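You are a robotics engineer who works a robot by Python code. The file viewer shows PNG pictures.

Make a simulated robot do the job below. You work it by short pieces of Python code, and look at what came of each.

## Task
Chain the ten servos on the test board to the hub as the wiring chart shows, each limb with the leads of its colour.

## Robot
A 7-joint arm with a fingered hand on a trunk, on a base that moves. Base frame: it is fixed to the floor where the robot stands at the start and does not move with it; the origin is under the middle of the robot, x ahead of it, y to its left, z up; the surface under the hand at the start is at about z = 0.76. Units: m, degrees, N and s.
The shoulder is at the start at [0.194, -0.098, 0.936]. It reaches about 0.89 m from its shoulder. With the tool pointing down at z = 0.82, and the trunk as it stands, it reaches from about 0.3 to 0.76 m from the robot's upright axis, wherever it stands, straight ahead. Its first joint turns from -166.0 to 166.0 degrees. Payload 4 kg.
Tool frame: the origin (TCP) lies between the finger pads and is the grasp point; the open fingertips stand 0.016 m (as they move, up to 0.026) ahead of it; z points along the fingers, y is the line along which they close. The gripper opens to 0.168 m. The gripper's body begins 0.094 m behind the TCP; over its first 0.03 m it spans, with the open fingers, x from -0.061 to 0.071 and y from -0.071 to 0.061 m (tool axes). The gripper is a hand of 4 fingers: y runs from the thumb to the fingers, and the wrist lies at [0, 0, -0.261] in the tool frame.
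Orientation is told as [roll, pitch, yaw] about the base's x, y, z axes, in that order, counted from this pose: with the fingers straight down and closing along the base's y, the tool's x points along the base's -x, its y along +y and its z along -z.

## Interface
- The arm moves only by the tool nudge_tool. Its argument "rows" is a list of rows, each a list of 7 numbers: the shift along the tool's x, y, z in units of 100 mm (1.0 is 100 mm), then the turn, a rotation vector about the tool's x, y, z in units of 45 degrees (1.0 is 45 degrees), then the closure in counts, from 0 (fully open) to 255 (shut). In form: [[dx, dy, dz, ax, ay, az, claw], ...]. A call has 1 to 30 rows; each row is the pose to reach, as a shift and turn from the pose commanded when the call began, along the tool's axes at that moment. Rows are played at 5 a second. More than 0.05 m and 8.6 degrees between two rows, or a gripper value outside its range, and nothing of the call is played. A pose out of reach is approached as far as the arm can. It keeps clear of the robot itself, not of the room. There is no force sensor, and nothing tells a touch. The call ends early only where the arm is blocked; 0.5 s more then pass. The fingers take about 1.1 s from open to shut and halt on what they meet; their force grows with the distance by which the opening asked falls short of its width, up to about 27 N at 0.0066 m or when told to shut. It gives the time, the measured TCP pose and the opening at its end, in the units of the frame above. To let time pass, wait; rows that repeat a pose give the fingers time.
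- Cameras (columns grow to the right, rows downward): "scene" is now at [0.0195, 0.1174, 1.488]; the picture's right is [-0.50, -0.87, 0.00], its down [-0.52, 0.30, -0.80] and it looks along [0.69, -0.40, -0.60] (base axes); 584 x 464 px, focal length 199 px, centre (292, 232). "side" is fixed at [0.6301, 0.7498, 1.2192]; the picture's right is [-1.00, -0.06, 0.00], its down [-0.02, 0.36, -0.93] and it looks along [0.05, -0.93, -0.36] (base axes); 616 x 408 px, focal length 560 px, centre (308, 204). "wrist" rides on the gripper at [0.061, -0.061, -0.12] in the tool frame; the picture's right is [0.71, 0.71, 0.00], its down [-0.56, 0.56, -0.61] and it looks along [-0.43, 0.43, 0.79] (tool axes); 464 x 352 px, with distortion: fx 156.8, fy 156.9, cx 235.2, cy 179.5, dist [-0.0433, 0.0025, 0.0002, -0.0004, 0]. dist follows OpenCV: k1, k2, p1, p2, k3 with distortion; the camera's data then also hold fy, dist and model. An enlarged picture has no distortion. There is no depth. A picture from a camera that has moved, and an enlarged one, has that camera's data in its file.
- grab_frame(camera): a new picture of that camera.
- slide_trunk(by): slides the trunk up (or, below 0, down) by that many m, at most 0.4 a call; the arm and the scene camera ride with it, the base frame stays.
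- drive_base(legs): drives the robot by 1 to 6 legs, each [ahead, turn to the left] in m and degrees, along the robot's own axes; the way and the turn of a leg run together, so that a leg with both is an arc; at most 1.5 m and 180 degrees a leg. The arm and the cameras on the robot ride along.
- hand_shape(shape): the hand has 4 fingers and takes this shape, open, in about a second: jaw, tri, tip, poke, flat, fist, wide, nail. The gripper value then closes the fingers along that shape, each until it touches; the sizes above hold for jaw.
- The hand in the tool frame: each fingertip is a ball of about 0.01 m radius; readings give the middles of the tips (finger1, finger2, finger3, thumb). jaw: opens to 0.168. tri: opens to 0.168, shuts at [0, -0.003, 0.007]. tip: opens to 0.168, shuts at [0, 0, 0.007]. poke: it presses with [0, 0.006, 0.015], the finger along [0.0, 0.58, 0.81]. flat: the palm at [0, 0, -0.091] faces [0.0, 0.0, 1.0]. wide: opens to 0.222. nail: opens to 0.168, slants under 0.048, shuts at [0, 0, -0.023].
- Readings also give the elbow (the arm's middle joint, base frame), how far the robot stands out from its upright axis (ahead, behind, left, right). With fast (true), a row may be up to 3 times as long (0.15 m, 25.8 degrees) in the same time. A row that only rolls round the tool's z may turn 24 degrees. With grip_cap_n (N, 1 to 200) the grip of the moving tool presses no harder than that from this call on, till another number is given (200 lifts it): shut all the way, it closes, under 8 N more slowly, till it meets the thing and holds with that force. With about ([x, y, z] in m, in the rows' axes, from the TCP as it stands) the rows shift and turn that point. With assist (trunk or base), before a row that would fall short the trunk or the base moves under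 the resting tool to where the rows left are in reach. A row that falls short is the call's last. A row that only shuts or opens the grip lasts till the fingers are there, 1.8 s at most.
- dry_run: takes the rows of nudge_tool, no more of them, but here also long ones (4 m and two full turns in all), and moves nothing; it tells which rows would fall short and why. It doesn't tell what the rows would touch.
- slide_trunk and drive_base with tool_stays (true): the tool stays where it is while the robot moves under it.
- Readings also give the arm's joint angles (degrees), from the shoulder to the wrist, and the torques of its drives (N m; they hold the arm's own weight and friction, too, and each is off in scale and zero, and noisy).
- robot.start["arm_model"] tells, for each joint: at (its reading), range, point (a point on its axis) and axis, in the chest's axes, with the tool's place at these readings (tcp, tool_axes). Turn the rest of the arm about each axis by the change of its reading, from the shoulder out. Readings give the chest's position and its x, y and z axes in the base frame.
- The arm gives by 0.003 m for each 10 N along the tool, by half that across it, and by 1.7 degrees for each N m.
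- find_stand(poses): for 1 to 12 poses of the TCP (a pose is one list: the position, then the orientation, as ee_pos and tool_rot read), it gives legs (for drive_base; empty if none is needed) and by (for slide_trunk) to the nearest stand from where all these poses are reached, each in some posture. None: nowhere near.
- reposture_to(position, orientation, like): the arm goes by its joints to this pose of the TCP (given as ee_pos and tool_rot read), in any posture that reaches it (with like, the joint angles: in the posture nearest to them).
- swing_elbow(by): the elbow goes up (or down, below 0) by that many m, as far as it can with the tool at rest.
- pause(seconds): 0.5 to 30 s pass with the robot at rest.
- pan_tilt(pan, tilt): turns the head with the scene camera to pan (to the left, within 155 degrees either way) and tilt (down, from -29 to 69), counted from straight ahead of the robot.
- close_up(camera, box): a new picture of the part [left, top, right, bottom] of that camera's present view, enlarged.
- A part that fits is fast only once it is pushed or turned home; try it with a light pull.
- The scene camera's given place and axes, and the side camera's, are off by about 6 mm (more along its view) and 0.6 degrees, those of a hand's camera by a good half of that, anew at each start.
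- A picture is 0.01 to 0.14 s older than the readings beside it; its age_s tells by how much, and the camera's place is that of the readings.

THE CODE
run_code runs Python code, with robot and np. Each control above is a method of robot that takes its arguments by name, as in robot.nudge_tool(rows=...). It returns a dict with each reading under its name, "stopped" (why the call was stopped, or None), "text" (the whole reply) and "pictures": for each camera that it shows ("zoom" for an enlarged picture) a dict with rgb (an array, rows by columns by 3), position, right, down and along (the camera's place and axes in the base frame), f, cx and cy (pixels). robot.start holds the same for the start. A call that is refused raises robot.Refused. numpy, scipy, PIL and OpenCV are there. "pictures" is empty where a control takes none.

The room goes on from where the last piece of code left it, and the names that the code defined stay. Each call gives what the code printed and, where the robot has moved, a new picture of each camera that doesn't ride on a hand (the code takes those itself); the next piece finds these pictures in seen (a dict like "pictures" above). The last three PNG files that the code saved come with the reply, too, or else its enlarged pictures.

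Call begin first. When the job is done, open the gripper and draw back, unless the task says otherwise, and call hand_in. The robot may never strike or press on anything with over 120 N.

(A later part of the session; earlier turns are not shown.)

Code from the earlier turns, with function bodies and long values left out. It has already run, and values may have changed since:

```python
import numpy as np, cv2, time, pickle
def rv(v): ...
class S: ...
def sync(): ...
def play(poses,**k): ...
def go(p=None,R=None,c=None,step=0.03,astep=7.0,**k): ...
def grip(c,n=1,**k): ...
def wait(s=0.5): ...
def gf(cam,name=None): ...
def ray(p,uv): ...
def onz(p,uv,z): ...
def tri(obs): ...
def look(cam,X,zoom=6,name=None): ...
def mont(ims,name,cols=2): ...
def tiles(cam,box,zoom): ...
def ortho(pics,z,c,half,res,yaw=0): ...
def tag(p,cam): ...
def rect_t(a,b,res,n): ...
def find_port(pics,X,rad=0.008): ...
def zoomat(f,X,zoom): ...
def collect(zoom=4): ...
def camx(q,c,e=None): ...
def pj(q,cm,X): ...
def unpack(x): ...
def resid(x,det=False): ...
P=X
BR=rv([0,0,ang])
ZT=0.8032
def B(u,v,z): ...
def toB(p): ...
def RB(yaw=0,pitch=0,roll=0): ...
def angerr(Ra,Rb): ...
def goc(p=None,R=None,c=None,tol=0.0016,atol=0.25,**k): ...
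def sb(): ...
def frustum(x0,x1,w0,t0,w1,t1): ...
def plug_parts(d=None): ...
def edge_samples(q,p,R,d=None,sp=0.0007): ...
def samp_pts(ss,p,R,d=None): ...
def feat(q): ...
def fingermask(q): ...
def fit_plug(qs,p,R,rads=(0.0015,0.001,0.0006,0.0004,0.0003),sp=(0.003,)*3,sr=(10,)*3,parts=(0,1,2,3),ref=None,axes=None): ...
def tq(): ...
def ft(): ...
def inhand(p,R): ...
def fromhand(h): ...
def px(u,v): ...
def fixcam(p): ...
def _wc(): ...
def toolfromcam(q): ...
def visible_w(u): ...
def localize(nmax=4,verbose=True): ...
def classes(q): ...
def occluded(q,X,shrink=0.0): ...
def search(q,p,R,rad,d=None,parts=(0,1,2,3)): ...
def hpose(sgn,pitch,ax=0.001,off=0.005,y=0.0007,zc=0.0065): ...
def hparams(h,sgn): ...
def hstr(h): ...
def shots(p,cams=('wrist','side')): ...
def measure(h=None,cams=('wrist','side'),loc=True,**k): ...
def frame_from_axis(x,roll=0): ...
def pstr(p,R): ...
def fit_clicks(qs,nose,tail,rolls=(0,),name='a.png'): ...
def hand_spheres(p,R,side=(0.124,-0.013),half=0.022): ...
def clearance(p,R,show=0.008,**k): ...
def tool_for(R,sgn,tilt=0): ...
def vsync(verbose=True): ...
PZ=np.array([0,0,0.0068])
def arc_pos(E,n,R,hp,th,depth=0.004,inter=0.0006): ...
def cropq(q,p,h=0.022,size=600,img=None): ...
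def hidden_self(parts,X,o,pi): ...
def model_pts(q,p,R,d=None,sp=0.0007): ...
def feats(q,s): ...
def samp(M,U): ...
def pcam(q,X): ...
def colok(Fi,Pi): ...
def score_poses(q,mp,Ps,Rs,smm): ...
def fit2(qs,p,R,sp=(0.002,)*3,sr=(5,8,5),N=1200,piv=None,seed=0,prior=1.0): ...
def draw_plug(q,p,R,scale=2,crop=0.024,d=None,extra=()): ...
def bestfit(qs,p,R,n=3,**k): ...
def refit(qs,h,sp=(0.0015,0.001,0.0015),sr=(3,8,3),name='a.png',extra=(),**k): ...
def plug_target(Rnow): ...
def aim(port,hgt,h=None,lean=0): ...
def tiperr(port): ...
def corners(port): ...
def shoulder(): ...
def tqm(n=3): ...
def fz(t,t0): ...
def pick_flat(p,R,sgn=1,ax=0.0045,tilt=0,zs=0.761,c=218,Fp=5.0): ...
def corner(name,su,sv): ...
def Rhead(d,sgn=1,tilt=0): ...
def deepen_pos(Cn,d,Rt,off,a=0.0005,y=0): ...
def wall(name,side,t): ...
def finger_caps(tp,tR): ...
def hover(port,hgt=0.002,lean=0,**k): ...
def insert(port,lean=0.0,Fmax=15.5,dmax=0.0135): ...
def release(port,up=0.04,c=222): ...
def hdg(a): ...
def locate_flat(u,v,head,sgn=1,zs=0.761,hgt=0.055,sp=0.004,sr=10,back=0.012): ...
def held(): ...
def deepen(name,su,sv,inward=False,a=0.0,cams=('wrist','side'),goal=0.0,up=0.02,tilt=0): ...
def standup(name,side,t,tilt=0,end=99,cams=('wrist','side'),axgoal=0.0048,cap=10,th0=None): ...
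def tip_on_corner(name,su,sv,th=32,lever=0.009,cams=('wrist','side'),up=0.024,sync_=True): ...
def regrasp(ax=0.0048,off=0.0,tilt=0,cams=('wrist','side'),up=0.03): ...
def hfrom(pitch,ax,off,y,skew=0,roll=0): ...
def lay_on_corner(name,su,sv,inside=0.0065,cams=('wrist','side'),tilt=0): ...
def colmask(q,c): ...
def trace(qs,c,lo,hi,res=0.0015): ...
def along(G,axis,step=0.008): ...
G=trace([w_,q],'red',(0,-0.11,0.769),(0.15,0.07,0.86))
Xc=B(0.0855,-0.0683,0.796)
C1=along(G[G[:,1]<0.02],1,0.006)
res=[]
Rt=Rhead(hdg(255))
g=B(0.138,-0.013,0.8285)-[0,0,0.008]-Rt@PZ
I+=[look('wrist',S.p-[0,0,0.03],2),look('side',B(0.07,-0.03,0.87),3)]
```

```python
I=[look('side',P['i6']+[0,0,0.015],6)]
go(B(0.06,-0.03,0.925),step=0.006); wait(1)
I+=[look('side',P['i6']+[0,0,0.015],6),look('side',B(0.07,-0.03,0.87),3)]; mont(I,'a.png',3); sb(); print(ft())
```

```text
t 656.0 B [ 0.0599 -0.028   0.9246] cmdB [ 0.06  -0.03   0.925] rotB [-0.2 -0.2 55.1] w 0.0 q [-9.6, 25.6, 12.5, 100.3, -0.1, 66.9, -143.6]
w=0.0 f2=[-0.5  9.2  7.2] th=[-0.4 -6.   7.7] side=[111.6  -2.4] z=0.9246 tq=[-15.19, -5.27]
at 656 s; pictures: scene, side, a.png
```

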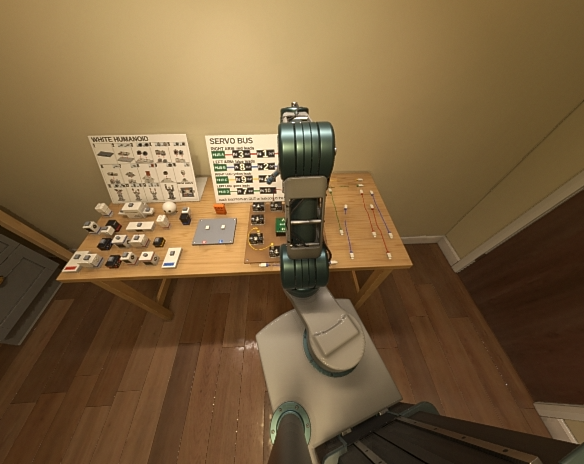

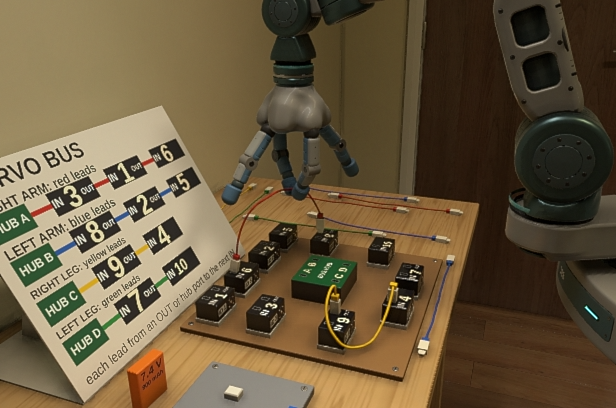

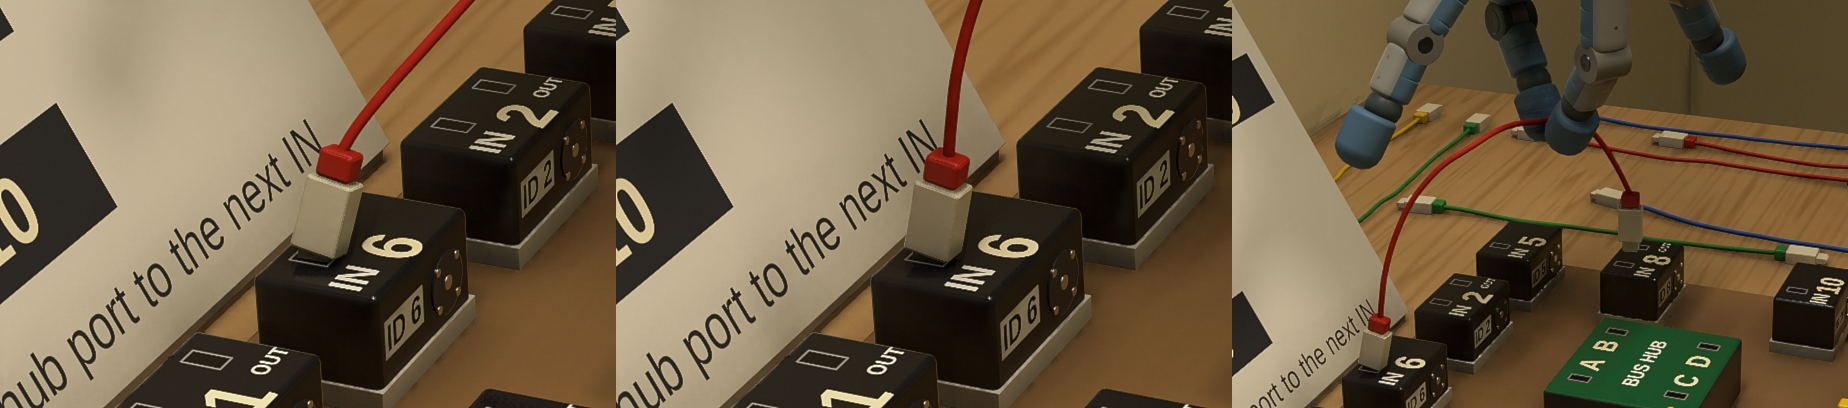

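```python
go(B(0.035,0.012,0.915),Rhead(hdg(205)),step=0.005,astep=4); wait(2)
qs=[look('side',B(0.0,0,0.86),4),look('wrist',B(0.0,0,0.86),3)]; mont(qs,'a.png')
G=trace(qs,'red',(-0.04,-0.05,0.83),(0.04,0.04,0.93)); print(along(G,2,0.006))
```

```text
[[-0.0055 -0.0065  0.851   0.006 ]
 [-0.004  -0.0065  0.8555  0.0135]
 [-0.0025 -0.0035  0.86    0.0105]
 [-0.001  -0.002   0.8675  0.003 ]
 [ 0.002  -0.0005  0.8735  0.003 ]
 [ 0.005   0.001   0.8795  0.0045]
 [ 0.008   0.0025  0.8855  0.003 ]
 [ 0.011   0.004   0.8915  0.0045]
 [ 0.014   0.0055  0.8975  0.003 ]
 [ 0.0185  0.0078  0.9035  0.006 ]
 [-0.0025 -0.0245  0.9095  0.0375]
 [ 0.0088 -0.0095  0.9155  0.0075]
 [ 0.02    0.001   0.9215  0.009 ]]
at 660 s; pictures: scene, side, a.png
```

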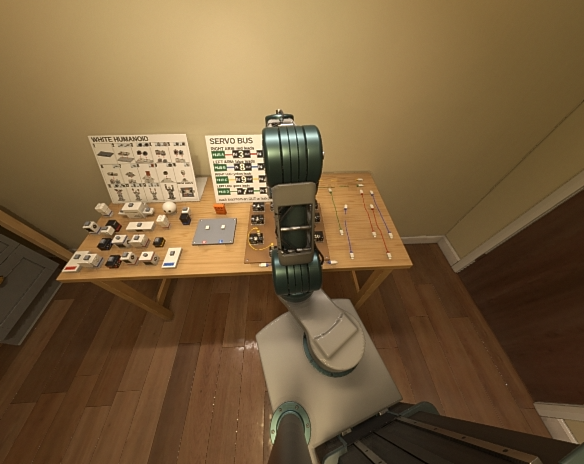

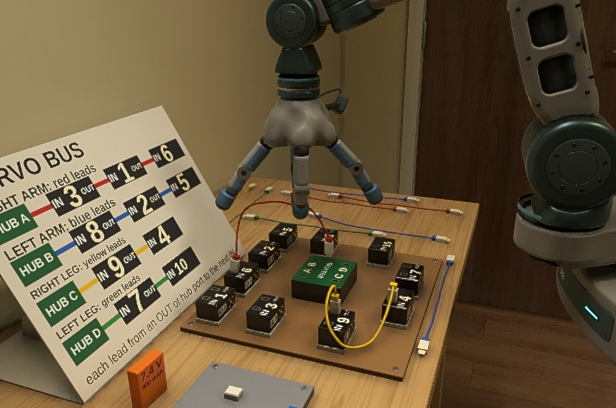

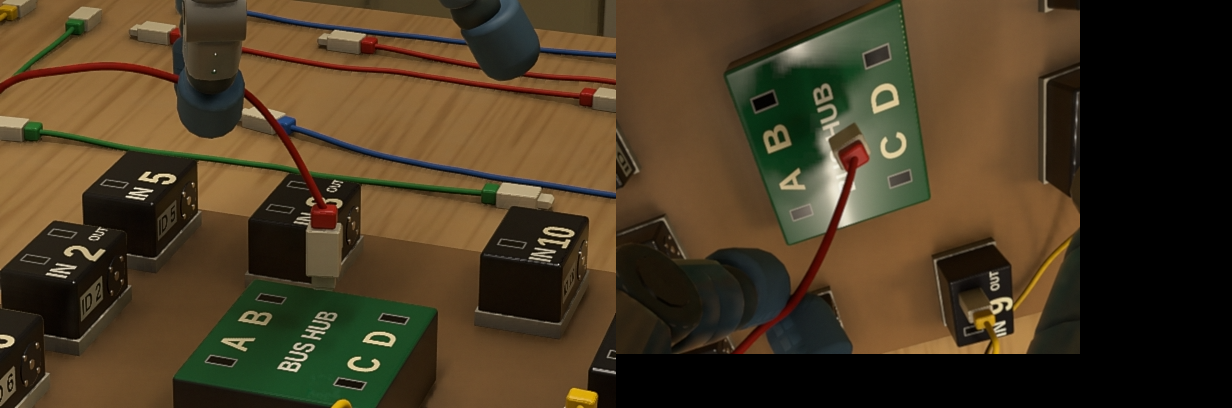

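```python
go(S.cp+BR@[-0.006,-0.012,-0.015],step=0.004); wait(1); go(S.cp+[0,0,-0.008],step=0.002)
go(S.cp+hdg(60)*0.018+[0,0,-0.008],step=0.003); go(S.cp+hdg(55)*0.018+[0,0,-0.025],step=0.003); wait(0.5); I=[look('side',B(0.03,0,0.83),3)]
go(S.cp+hdg(40)*0.012+[0,0,-0.018],step=0.003); wait(0.5); sb(); I.append(look('side',B(0.03,0,0.83),3))
grip(215); wait(1); I.append(look('side',B(0.03,0,0.83),3)); mont(I,'a.png',3)
```

```text
t 671.6 B [0.0575 0.0391 0.8408] cmdB [0.0575 0.038  0.841 ] rotB [ 0.  -0.1 25.2] w 0.0 q [-18.0, 27.0, 22.4, 104.4, 0.0, 53.0, -106.7]
at 674 s; pictures: scene, side, a.png
```

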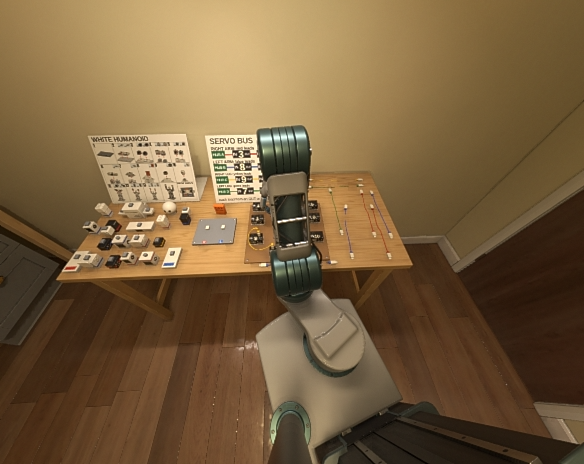

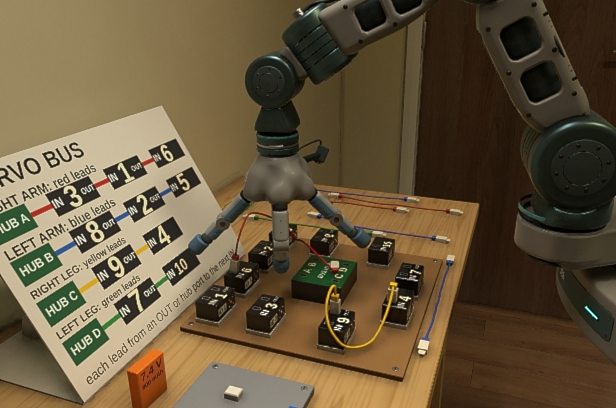

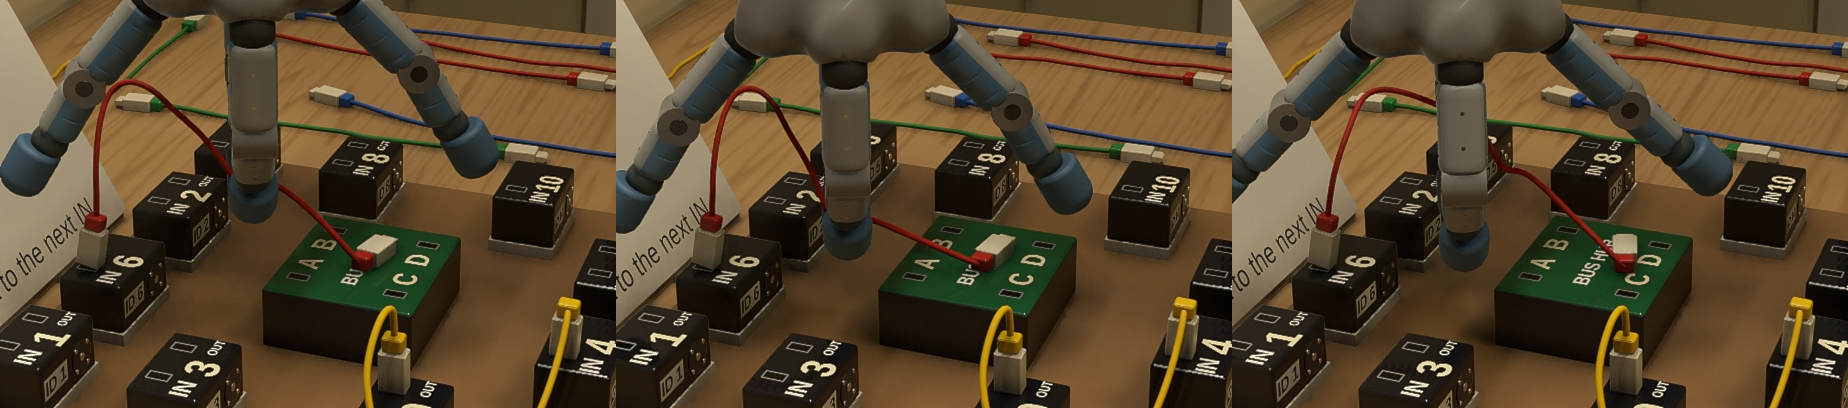

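```python
grip(195); go(S.cp+[0,0,0.10],step=0.007); wait(0.5); I=[look('side',B(0.05,0,0.84),3)]
goc(B(0.12,0.06,0.93),RB(-90),step=0.012,c=200); localize()
pp=P['i6']+[0,0,0.012]; Rp=np.c_[[0,0,-1.],BR[:,0],np.cross([0,0,-1.],BR[:,0])]
qs=shots(pp); p,R,sc=bestfit(qs,pp,Rp,sp=(0.002,0.002,0.002),sr=(5,8,8)); S.pl=(p,R); print(sc,S.spread); tiperr('i6')
mont(I+[draw_plug(q,p,R,extra=corners('i6')) for q in qs],'a.png',3); gf('wrist','b.png');
```

```text
loc ['o3', 'o1', 'i1', 'A', 'C', 'B', 'o2', 'i5'] d [0.75 0.42 0.03] sig [0.25 0.17 0.1 ] res 2.9 tcp-cmd [ 0.3  -0.52 -0.29]
[0.39, 0.4] [(0.0, 0.1, -0.0), (0.0, 0.1, -0.0)]
  i6: tip du -0.09 dv 1.23 dz -4.67 mm; tilt about u 7.3 v -7.5 yaw -2.5
at 684 s; pictures: scene, side, a.png, b.png
```

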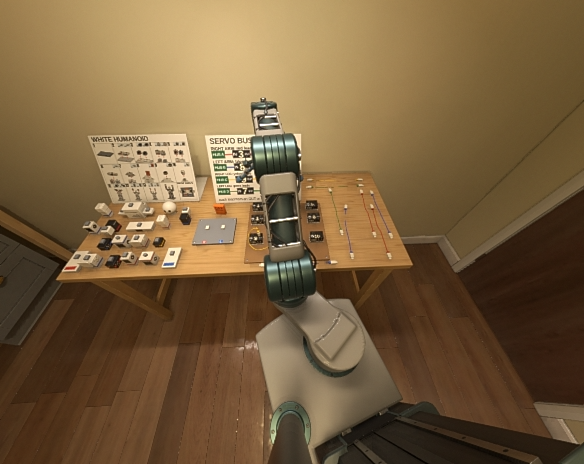

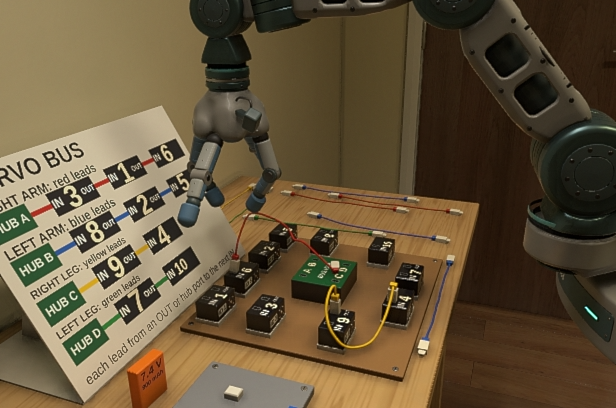

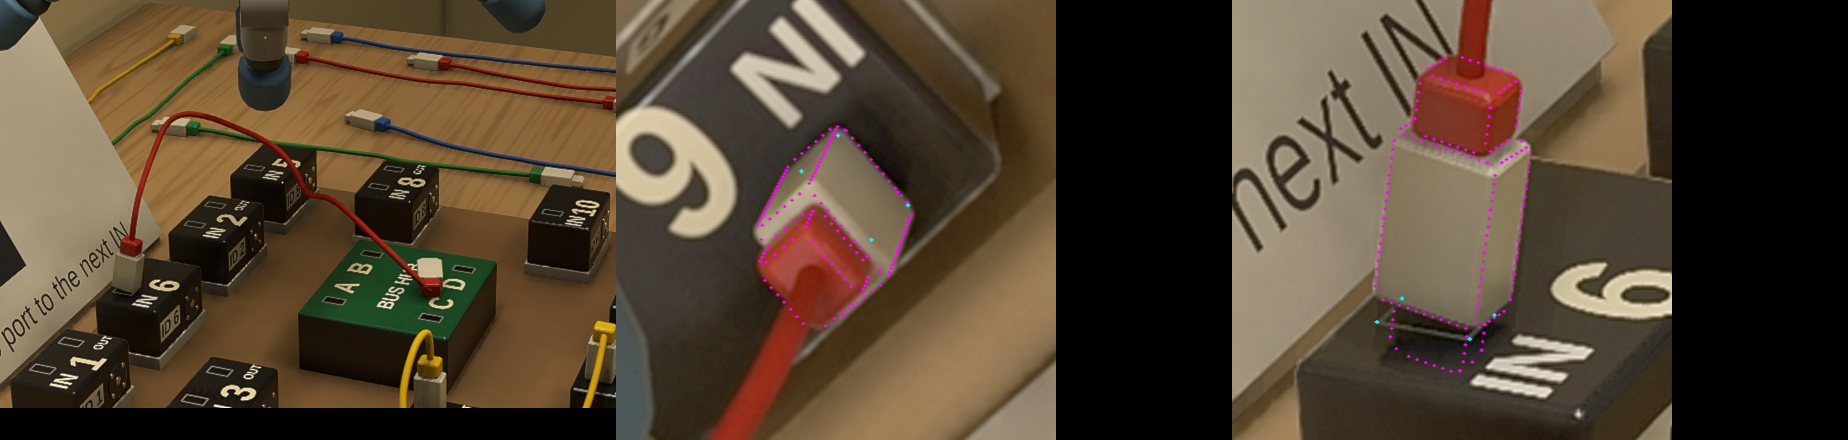

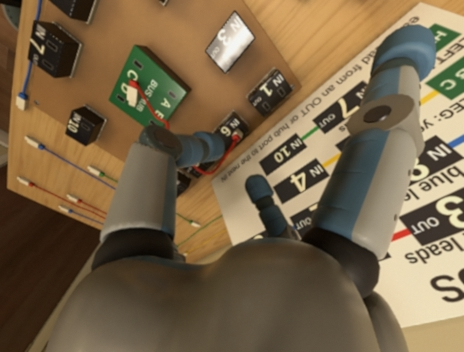

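```python
goc(B(0.02,0.02,0.92),RB(-90),c=200); localize()
w_=look('wrist',B(0.01,0.0,0.81),3,'c.png'); q=look('side',B(0.03,0,0.83),5,'b.png')
G=trace([w_,q],'red',(-0.03,-0.05,0.803),(0.14,0.07,0.92)); print(along(G,0,0.01))
```

```text
loc ['C', 'A', 'o3', 'i3', 'D', 'i7', 'o7'] d [-0.42 -1.33 -0.78] sig [0.21 0.31 0.08] res 2.7 tcp-cmd [ 0.42  0.84 -0.23]
[[-0.021   0.0055  0.809   0.012 ]
 [-0.0135  0.007   0.8105  0.0135]
 [-0.0022  0.0085  0.8225  0.0075]
 [ 0.0075  0.01    0.83    0.009 ]
 [ 0.0165  0.01    0.839   0.0075]
 [ 0.027   0.01    0.848   0.006 ]
 [ 0.0375  0.013   0.8532  0.0045]
 [ 0.048   0.0145  0.8585  0.0075]
 [ 0.0578  0.01    0.869   0.009 ]
 [ 0.078   0.0565  0.908   0.0015]
 [ 0.0885  0.0475  0.905   0.0045]
 [ 0.096   0.0385  0.9005  0.003 ]]
at 688 s; pictures: scene, side, c.png, b.png
```

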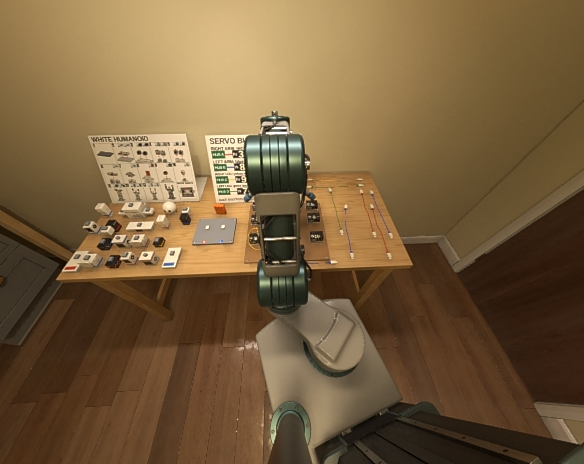

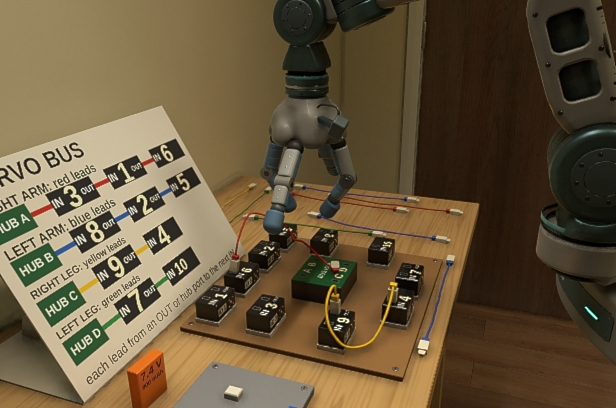

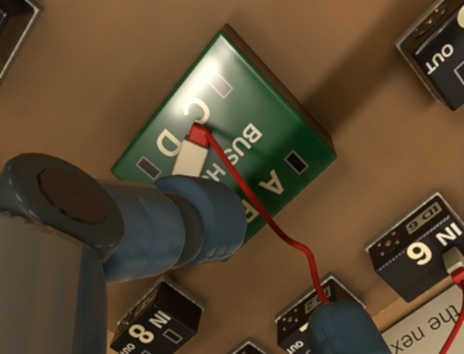

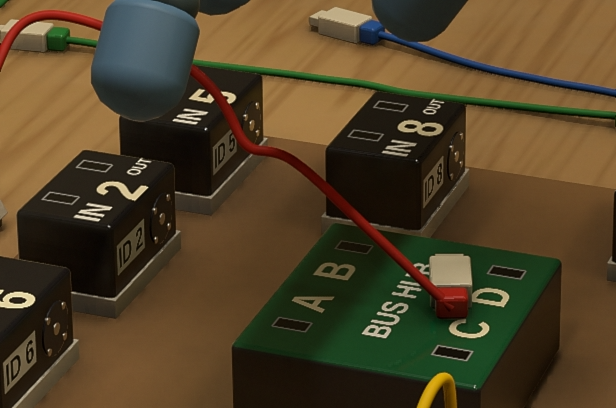

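```python
lib22=r'''
def deepen(name,su,sv,inward=False,a=0.0,cams=('wrist','side'),goal=0.0005,up=0.02,tilt=0):
    Cn,d=corner(name,su,sv); Rt=Rhead(-d if inward else d,S.sgn,tilt); hp=hparams(S.h,S.sgn)
    c=clearance(deepen_pos(Cn,d,Rt,0,a),Rt,side=(0.112,-0.003),half=0.014,show=0.004); print(c); assert all(v>-1.5 for v in c.values())
    pd=deepen_pos(Cn,d,Rt,0.008,a)
    go(np.r_[pd[:2],max(S.cp[2],0.835)],Rt,step=0.007,astep=4); go(pd+[0,0,0.005],step=0.004); wait(0.5); held(); vsync()
    hp=hparams(measure(loc=False,cams=cams,n=2),S.sgn); I=S.ims; off=goal; y=hp['y']
    for it in range(4):
        go(deepen_pos(Cn,d,Rt,off,a,y),step=0.001); wait(0.5); localize(verbose=False)
        g=hpose(S.sgn,4,hp['ax']+0.0005,goal+0.0015,y) if it==0 else S.h
        hp=hparams(measure(g,loc=False,cams=cams,n=2,sr=(4,8,3),sp=(0.0015,0.001,0.002)),S.sgn); e=hp['off']-(goal-0.0005)
        if e<0.0006 or off<-0.0045: break
        off-=min(0.002,e)
    I=I+S.ims; go(S.cp+[0,0,0.004+up],step=0.003); wait(0.5); held(); vsync(False)
    measure(loc=False,cams=cams,n=2); mont(I+S.ims,'a.png',4); print(ft())
'''
open('lib22.py','w').write(lib22); exec(lib22)
p,R=locate_flat(-0.015,-0.008,-70,sgn=-1,zs=ZT,hgt=0.075,sr=12)
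```

```text
found B [-0.0132 -0.0091  0.8072] heading -70.5 down -0.1 roll 0.1 wide [0.943 0.334 0.001] [0.48] [(0.0, 0.1, -0.1), (0.0, 0.0, -0.1)]
at 692 s; pictures: scene, side, a.png
```

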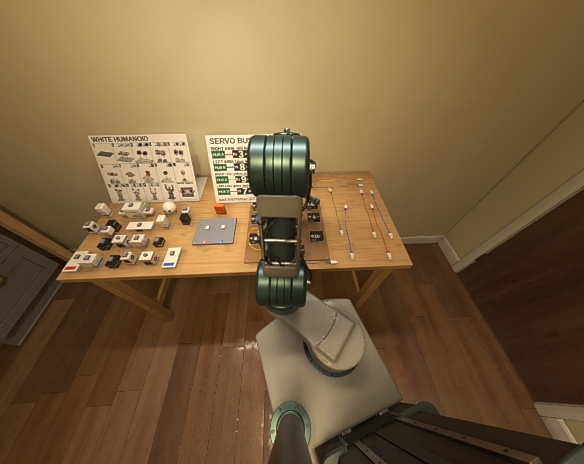

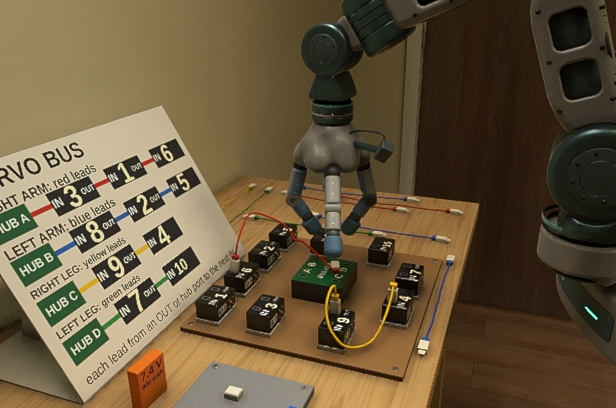

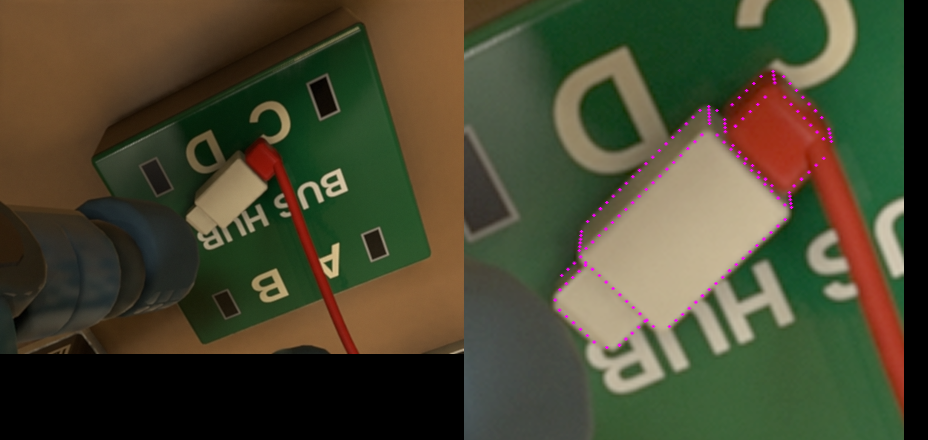

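```python
lib23=r'''
def pick_flat(p,R,sgn=1,ax=0.004,tilt=0,zs=0.761,c=218,Fp=5.0,dyaw=0,lift=True):
    S.sgn=sgn; TF=lambda R:rv([0,0,dyaw])@tool_for(R,sgn,tilt); Rt=TF(R)
    def tcp(p,R,dz): g=p-R[:,0]*ax; g[2]=zs+0.0097+dz; return g-Rt@PZ
    cl={**clearance(tcp(p,R,0),Rt,show=0.004),**clearance(tcp(p,R,0),Rt,side=(0.112,-0.003),half=0.014,show=0.004)}
    cl={k:float(v) for k,v in cl.items() if not(k.startswith('pinch') and v>-0.6 and k.split('/')[1] in('table','board','shub'))}; print(cl); assert all(v>-1 for v in cl.values())
    goc(tcp(p,R,0.012),Rt,c=c,step=0.008); S.corr=None
    q=look('wrist',p,5); S.p,S.R=toolfromcam(q); q['caps']=finger_caps(S.p,S.R); S.cp=S.p.copy()
    p,R,sc=bestfit([q],p,R,n=2,sp=(0.002,0.002,0.0001),sr=(0.5,0.5,5)); print('seen',pstr(p,R),sc,S.spread); I=[draw_plug(q,p,R)]; S.pl=(p,R)
    if sc[0]<0.3: mont(I,'a.png'); raise RuntimeError('poor fit')
    if not dyaw: Rt=TF(R)
    go(tcp(p,R,0.002),Rt,step=0.004); t0=tqm(2)
    for dz in np.arange(-0.001,-0.0036,-0.0008):
        go(tcp(p,R,dz),step=0.002); F=fz(tqm(1),t0)
        if F>Fp: break
    print('down',round(dz,4),F,ft())
    grip(255,grip_cap_n=3); wait(0.5); print(ft()); g=S.cp.copy()
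    play([(g+[0,0,d],Rt,255) for d in ((0.001,0.002,0.003,0.004,0.006,0.009,0.013,0.018) if lift else (0.001,0.002,0.003,0.004))]); wait(0.5); print(ft())
    S.h=hpose(sgn,-tilt,ax,0.0062,0); S.p,S.R=toolfromcam(gf('wrist'))
    if dyaw: S.h=(S.h[0],rv([0,0,dyaw/2])@S.h[1])
    refit(shots(fromhand(S.h)[0],('wrist',)),S.h,sp=(0.0015,0.0008,0.001),sr=(4,4,3+abs(dyaw)/2),n=2); mont(I+S.ims,'a.png')
    return S.r['grip_width']>0.005
'''
open('lib23.py','w').write(lib23); exec(lib23)
print(pick_flat(p,R,-1,ax=0.003,zs=ZT,dyaw=-17,c=214,lift=False))
```

```text
{}
seen B [-0.0142 -0.0079  0.8072] heading -69.8 down -0.7 roll 0.1 wide [0.939 0.345 0.001] [0.38] [(0.0, 0.1, -0.0)]
down -0.0034 5.9 w=27.6 f2=[ 0.4 22.6  7.1] th=[ -0.4 -23.1   7.1] side=[124.8 -13.2] z=0.8202 tq=[-12.65, -4.33]
w=14.2 f2=[0.4 9.7 7.2] th=[  0.1 -25.8   7.6] side=[124.8 -13.2] z=0.8207 tq=[-10.59, -2.74]
w=11.9 f2=[0.  5.6 5.7] th=[ -1.1 -21.4   5.9] side=[110.8  -3.1] z=0.8217 tq=[-14.88, -4.16]
{'pitch': -2.5, 'ax': 0.0019, 'off': 0.0068, 'y': 0.0008} skew 37.1 roll -2.3 [0.17] [(0.6, 1.2, -3.0)]
True
at 705 s; pictures: scene, side, a.png
```

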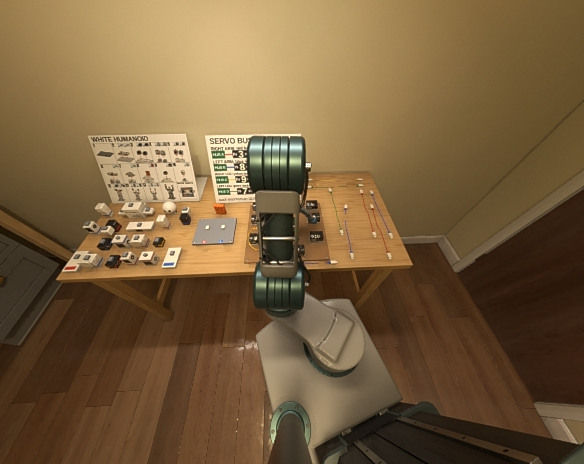

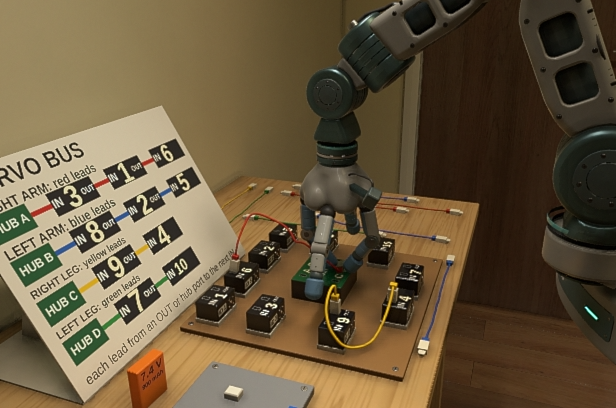

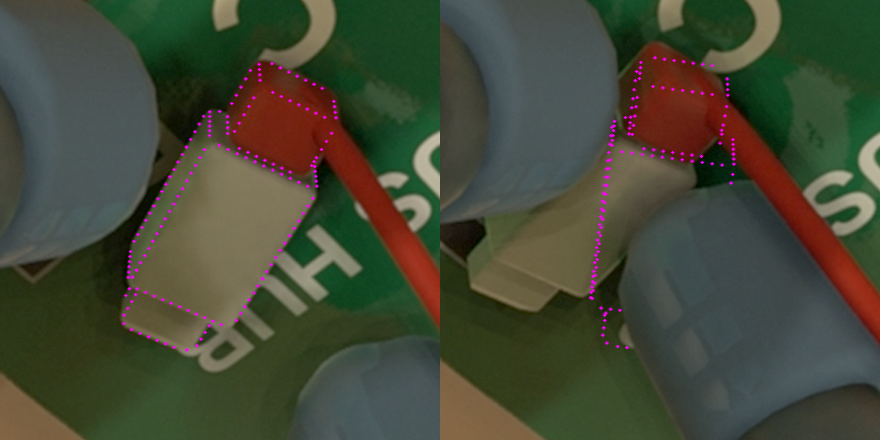

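```python
g=S.cp.copy(); go(g+[0,0,0.004],step=0.001); go(g+BR@[0.022,0,0.004],RB(-92),step=0.003,astep=2); wait(0.5); print(ft())
go(g+BR@[0.022,0,-0.0005],step=0.001); wait(0.5); grip(212); wait(0.5); go(S.cp+[0,0,0.012],step=0.003); wait(0.5); vsync()
qs=shots(B(0,-0.008,0.807)); mont(qs,'b.png')
p,R,sc=bestfit(qs,B(0,-0.008,0.8072),frame_from_axis(hdg(-88)),n=4,sp=(0.004,0.004,0.0002),sr=(0.5,0.5,10)); print(pstr(p,R),sc,S.spread); mont([draw_plug(q,p,R) for q in qs],'a.png')
```

```text
w=3.6 f2=[-0.2  0.3  4.8] th=[  0.2 -15.3   4.8] side=[112.2  -3. ] z=0.8282 tq=[-14.23, -4.55]
loc ['C', 'A', 'i7', 'B', 'o7'] d [-0.7  -1.46  0.07] sig [0.12 0.13 0.08] res 0.6 tcp-cmd [-0.38 -0.25  0.52]
B [-0.0067 -0.0112  0.8072] heading -52.0 down -0.8 roll -0.3 wide [ 0.789  0.615 -0.005] [0.4, 0.27] [(0.0, 0.0, -0.0), (0.1, 0.8, -1.9), (0.1, 0.5, -2.2)]
at 714 s; pictures: scene, side, b.png, a.png
```

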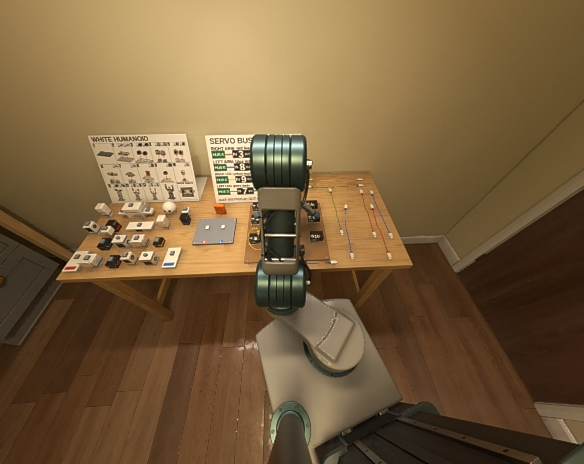

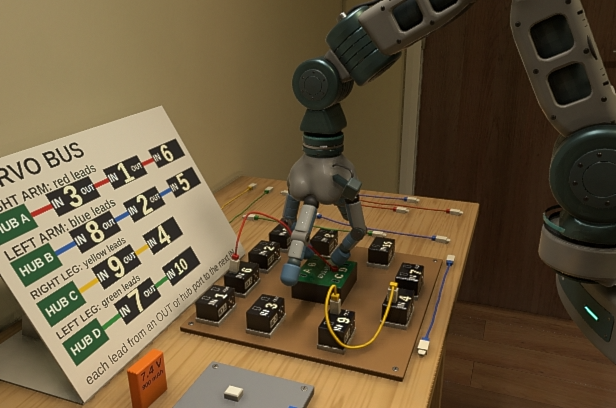

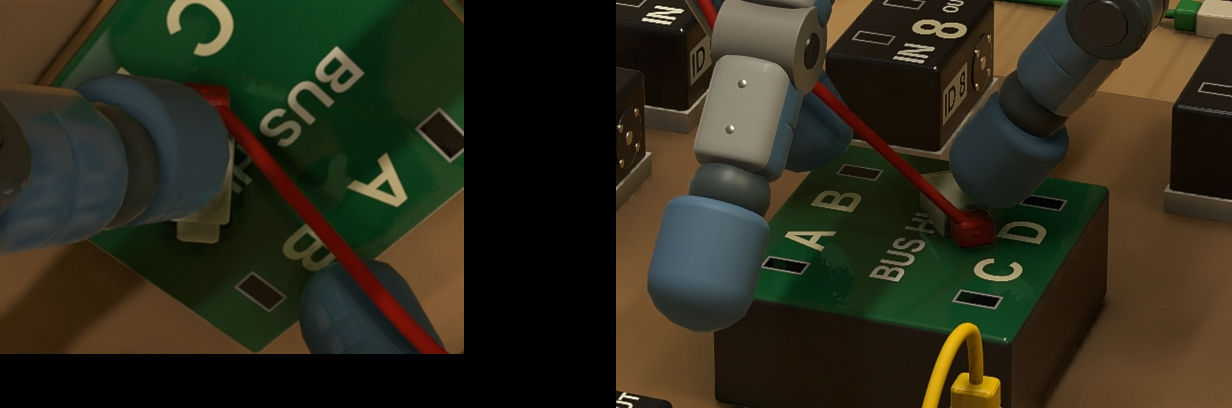

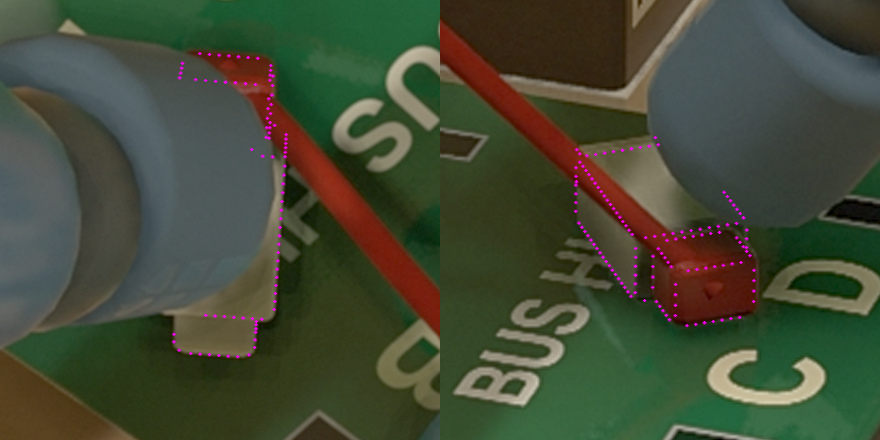

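```python
print(pick_flat(p,R,-1,ax=0.0035,zs=ZT,c=220))
```

```text
{}
seen B [-0.0074 -0.0114  0.8072] heading -49.5 down -1.1 roll -0.2 wide [ 0.761  0.649 -0.003] [0.44] [(0.0, 0.0, -0.0)]
down -0.001 9.1 w=23.1 f2=[-0.1 21.5  7.5] th=[  0.2 -20.8   7.3] side=[124.1 -12.6] z=0.8209 tq=[-11.19, -2.97]
w=10.4 f2=[ 0.  11.   6.7] th=[  0.6 -15.8   6.2] side=[121.4 -10.4] z=0.8210 tq=[-11.2, -2.86]
w=10.2 f2=[-0.6 11.4  6.9] th=[  0.6 -15.8   6.2] side=[111.7  -3.7] z=0.8360 tq=[-14.39, -4.52]
{'pitch': -1.5, 'ax': 0.0027, 'off': 0.0068, 'y': -0.0021} skew 1.4 roll 0.7 [0.47] [(0.1, 0.1, -0.0)]
True
at 725 s; pictures: scene, side, a.png
```

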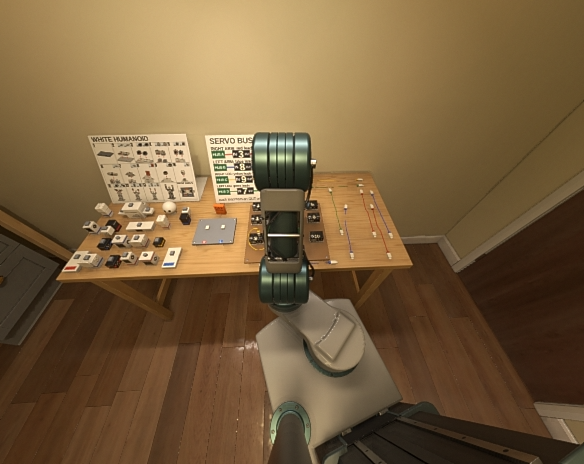

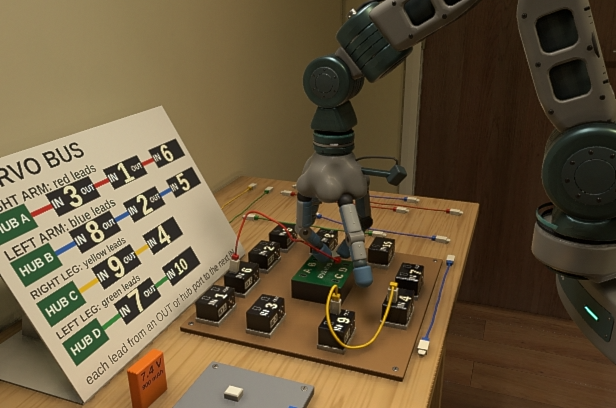

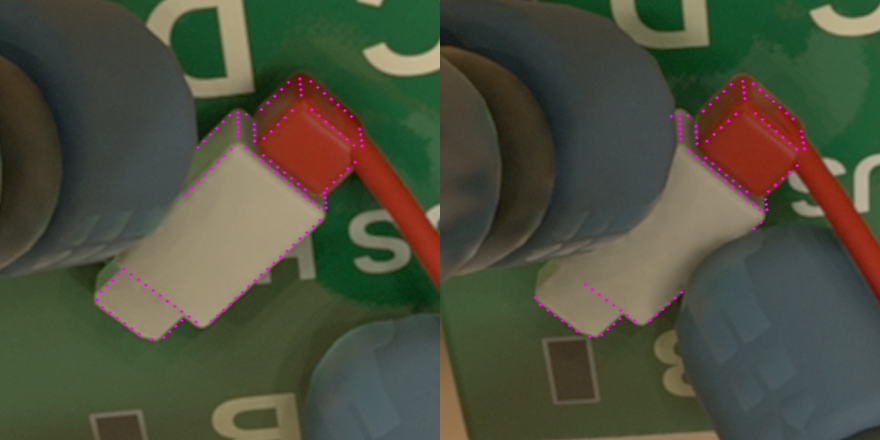

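```python
lib22=r'''
def deepen(name,su,sv,inward=False,a=0.0003,cams=('wrist','side'),goal=0.0005,up=0.02,tilt=0,axgoal=0.0055):
    Cn,d=corner(name,su,sv); Rt=Rhead(-d if inward else d,S.sgn,tilt); hp=hparams(S.h,S.sgn)
    c=clearance(deepen_pos(Cn,d,Rt,0,a),Rt,side=(0.112,-0.003),half=0.014,show=0.004); print(c); assert all(v>-1.5 for v in c.values())
    pd=deepen_pos(Cn,d,Rt,0.008,a,hp['y'])
    go(np.r_[pd[:2],max(S.cp[2],0.835)],Rt,step=0.007,astep=4); go(pd+[0,0,0.005],step=0.004); wait(0.5); held(); vsync()
    hp=hparams(measure(loc=False,cams=cams,n=2),S.sgn); I=S.ims; off=goal; y=hp['y']; sl=float(np.clip(axgoal-hp['ax'],0,0.003))*(-1 if inward else 1)
    go(deepen_pos(Cn,d,Rt,hp['off']+0.001,a-sl,y),step=0.002); go(deepen_pos(Cn,d,Rt,hp['off']-0.001,a-sl,y),step=0.001)
    for it in range(4):
        go(deepen_pos(Cn,d,Rt,off,a,y),step=0.001); wait(0.5); localize(verbose=False)
        g=hpose(S.sgn,4,hp['ax']+abs(sl)*0.7,goal+0.0015,y) if it==0 else S.h
        hp=hparams(measure(g,loc=False,cams=cams,n=2,sr=(4,8,3),sp=(0.0015,0.001,0.002)),S.sgn); e=hp['off']-(goal-0.0005)
        if e<0.0006 or off<-0.0045: break
        off-=min(0.002,e)
    I=I+S.ims; go(S.cp+[0,0,0.004+up],step=0.003); wait(0.5); held(); vsync(False)
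    measure(loc=False,cams=cams,n=2); mont(I+S.ims,'a.png',4); print(ft())
'''
open('lib22.py','w').write(lib22); exec(lib22)
deepen('hub',1,-1)
```

```text
{'side+1/shub': np.float64(3.0), 'pinch+1/shub': np.float64(0.8), 'side-1/s5': np.float64(3.0), 'pinch-1/shub': np.float64(0.8)}
loc ['D', 'i10', 'B', 'C'] d [ 0.16 -0.05 -0.55] sig [0.13 0.14 0.04] res 0.7 tcp-cmd [ 0.78 -0.41 -0.81]
{'pitch': -2.1, 'ax': 0.0023, 'off': 0.0062, 'y': -0.0024} skew 1.5 roll -2.6 [0.48, 0.37] [(0.0, 0.0, -0.1)]
{'pitch': -0.9, 'ax': 0.0034, 'off': -0.0001, 'y': -0.0026} skew 1.1 roll -2.9 [0.5, 0.46] [(0.0, 0.1, -0.0)]
{'pitch': -0.0, 'ax': 0.0033, 'off': 0.0005, 'y': -0.0025} skew 0.9 roll -2.0 [0.45, 0.42] [(0.0, 0.0, -0.0)]
w=9.7 f2=[-0.2  9.8  4.3] th=[ -0.2 -13.8   6.2] side=[110.1  -3.2] z=0.8377 tq=[-16.65, -4.5]
at 735 s; pictures: scene, side, a.png
```

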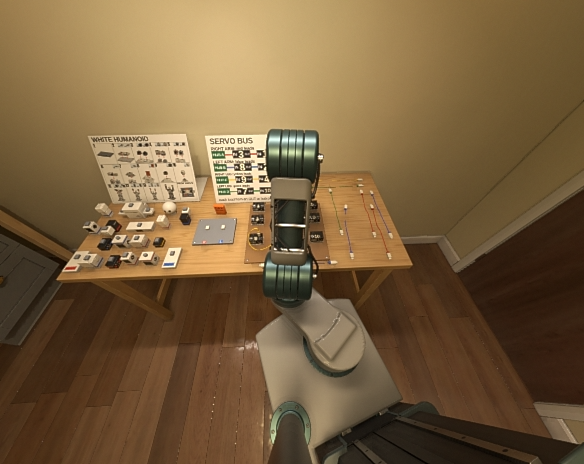

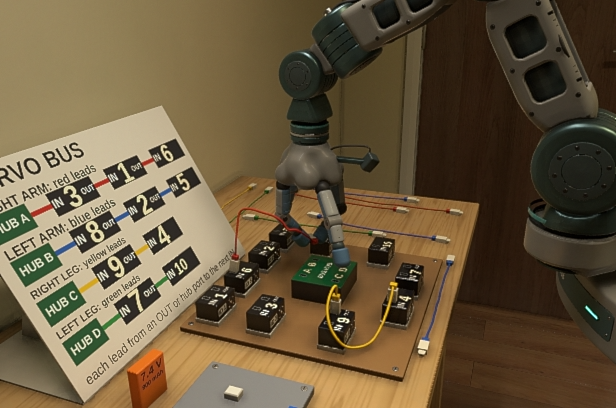

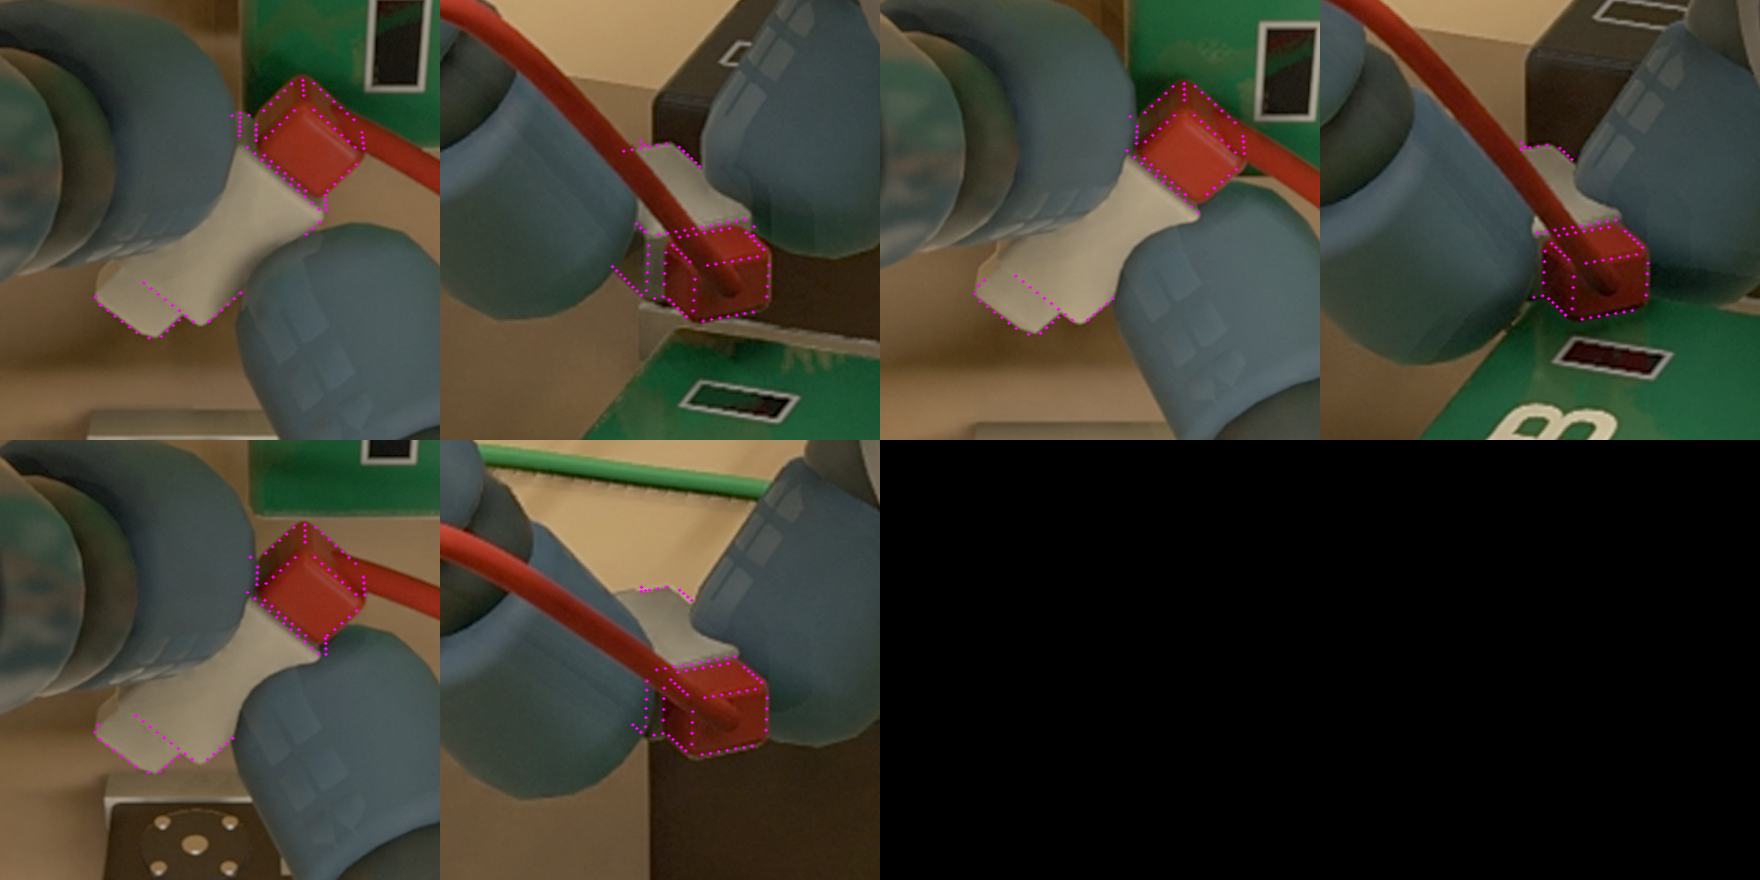

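```python
tip_on_corner('hub',1,-1,th=30,lever=0.0095); print(ft()); I0=S.ims
standup('8','L',0.045,end=97,tilt=6)
```

```text
{'side+1/shub': np.float64(-1.6), 'side-1/s5': np.float64(-1.6)}
{'pitch': 23.3, 'ax': 0.003, 'off': -0.0005, 'y': -0.0026} skew 1.4 roll -1.5 [0.47, 0.42] [(0.2, 0.5, -0.1), (0.1, 0.4, -0.1)]
w=8.9 f2=[-0.2  9.8  4.3] th=[ -0.1 -13.6   6.6] side=[110.1  -3.2] z=0.8322 tq=[-17.17, -4.8]
{}
loc ['D', 'B', 'A', 'i10'] d [-0.07 -0.51 -0.87] sig [0.17 0.16 0.05] res 1.4 tcp-cmd [ 0.52 -0.66  0.27]
{'pitch': 26.6, 'ax': 0.0038, 'off': 0.0005, 'y': -0.0024} skew 2.7 roll -1.8 [0.41, 0.46] [(0.3, 0.6, -0.5)]
{'pitch': 40.7, 'ax': 0.0036, 'off': 0.001, 'y': -0.0016} skew 2.1 roll -2.0 [0.45, 0.46] [(0.1, 0.8, -0.0)]
Traceback (most recent call last):
  File "code93", line 3, in <module>
    standup('8','L',0.045,end=97,tilt=6)
    ~~~~~~~^^^^^^^^^^^^^^^^^^^^^^^^^^^^^
RuntimeError: plug lost w=5.7 f2=[-0.4  8.1  5.4] th=[  0.  -11.6   4.6] side=[97.   5.4] z=0.8380 tq=[-17.6, -4.82]
at 757 s; pictures: scene, side, a.png
```

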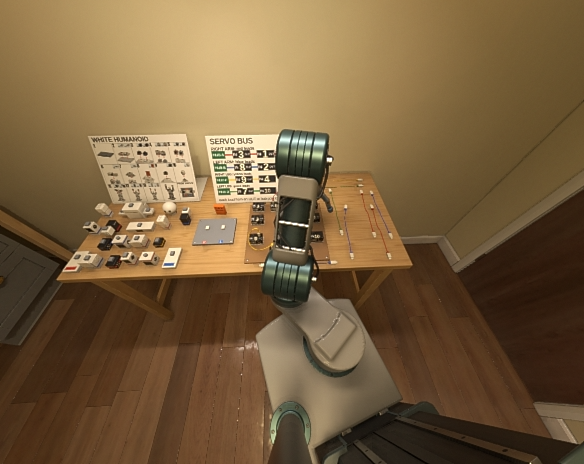

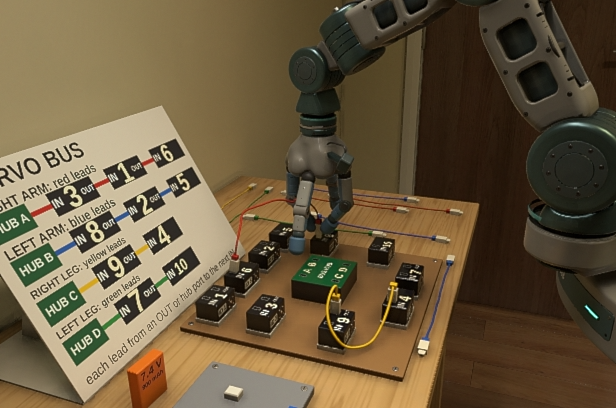

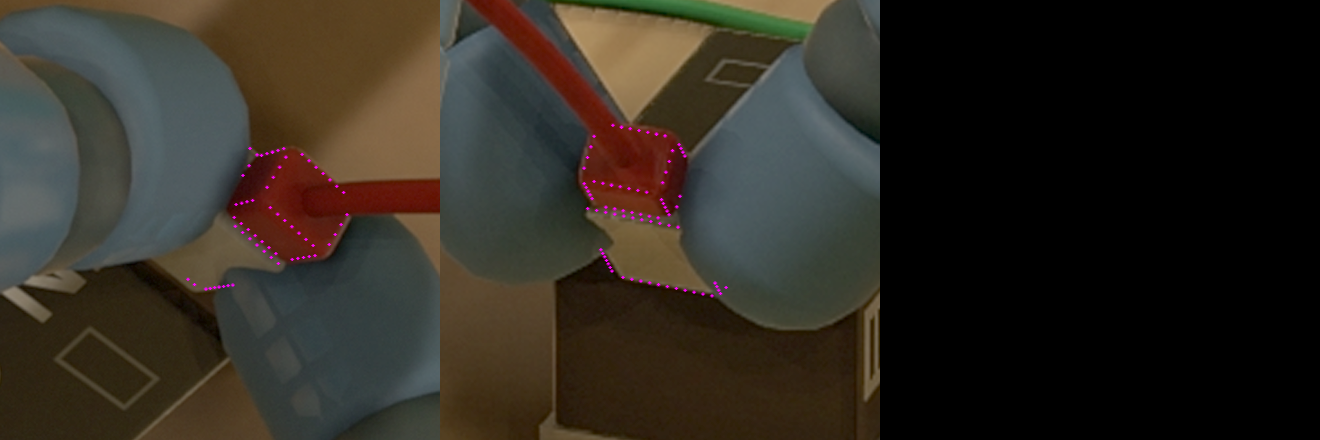

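```python
vsync(); measure(hpose(-1,87,0.003,0.0015,-0.002),loc=False,n=4,sr=(3,10,3),sp=(0.002,0.001,0.002))
```

```text
loc ['D', 'B', 'A', 'i10'] d [ 1.03 -1.   -1.21] sig [0.15 0.18 0.05] res 1.0 tcp-cmd [-0.59 -0.44 -0.65]
{'pitch': 91.6, 'ax': 0.0023, 'off': 0.0027, 'y': -0.0024} skew -1.6 roll -2.5 [0.41, 0.44] [(0.0, 0.0, -0.0), (0.0, 0.1, -0.0), (0.0, 0.0, -0.0)]
at 757 s; pictures: a.png
```

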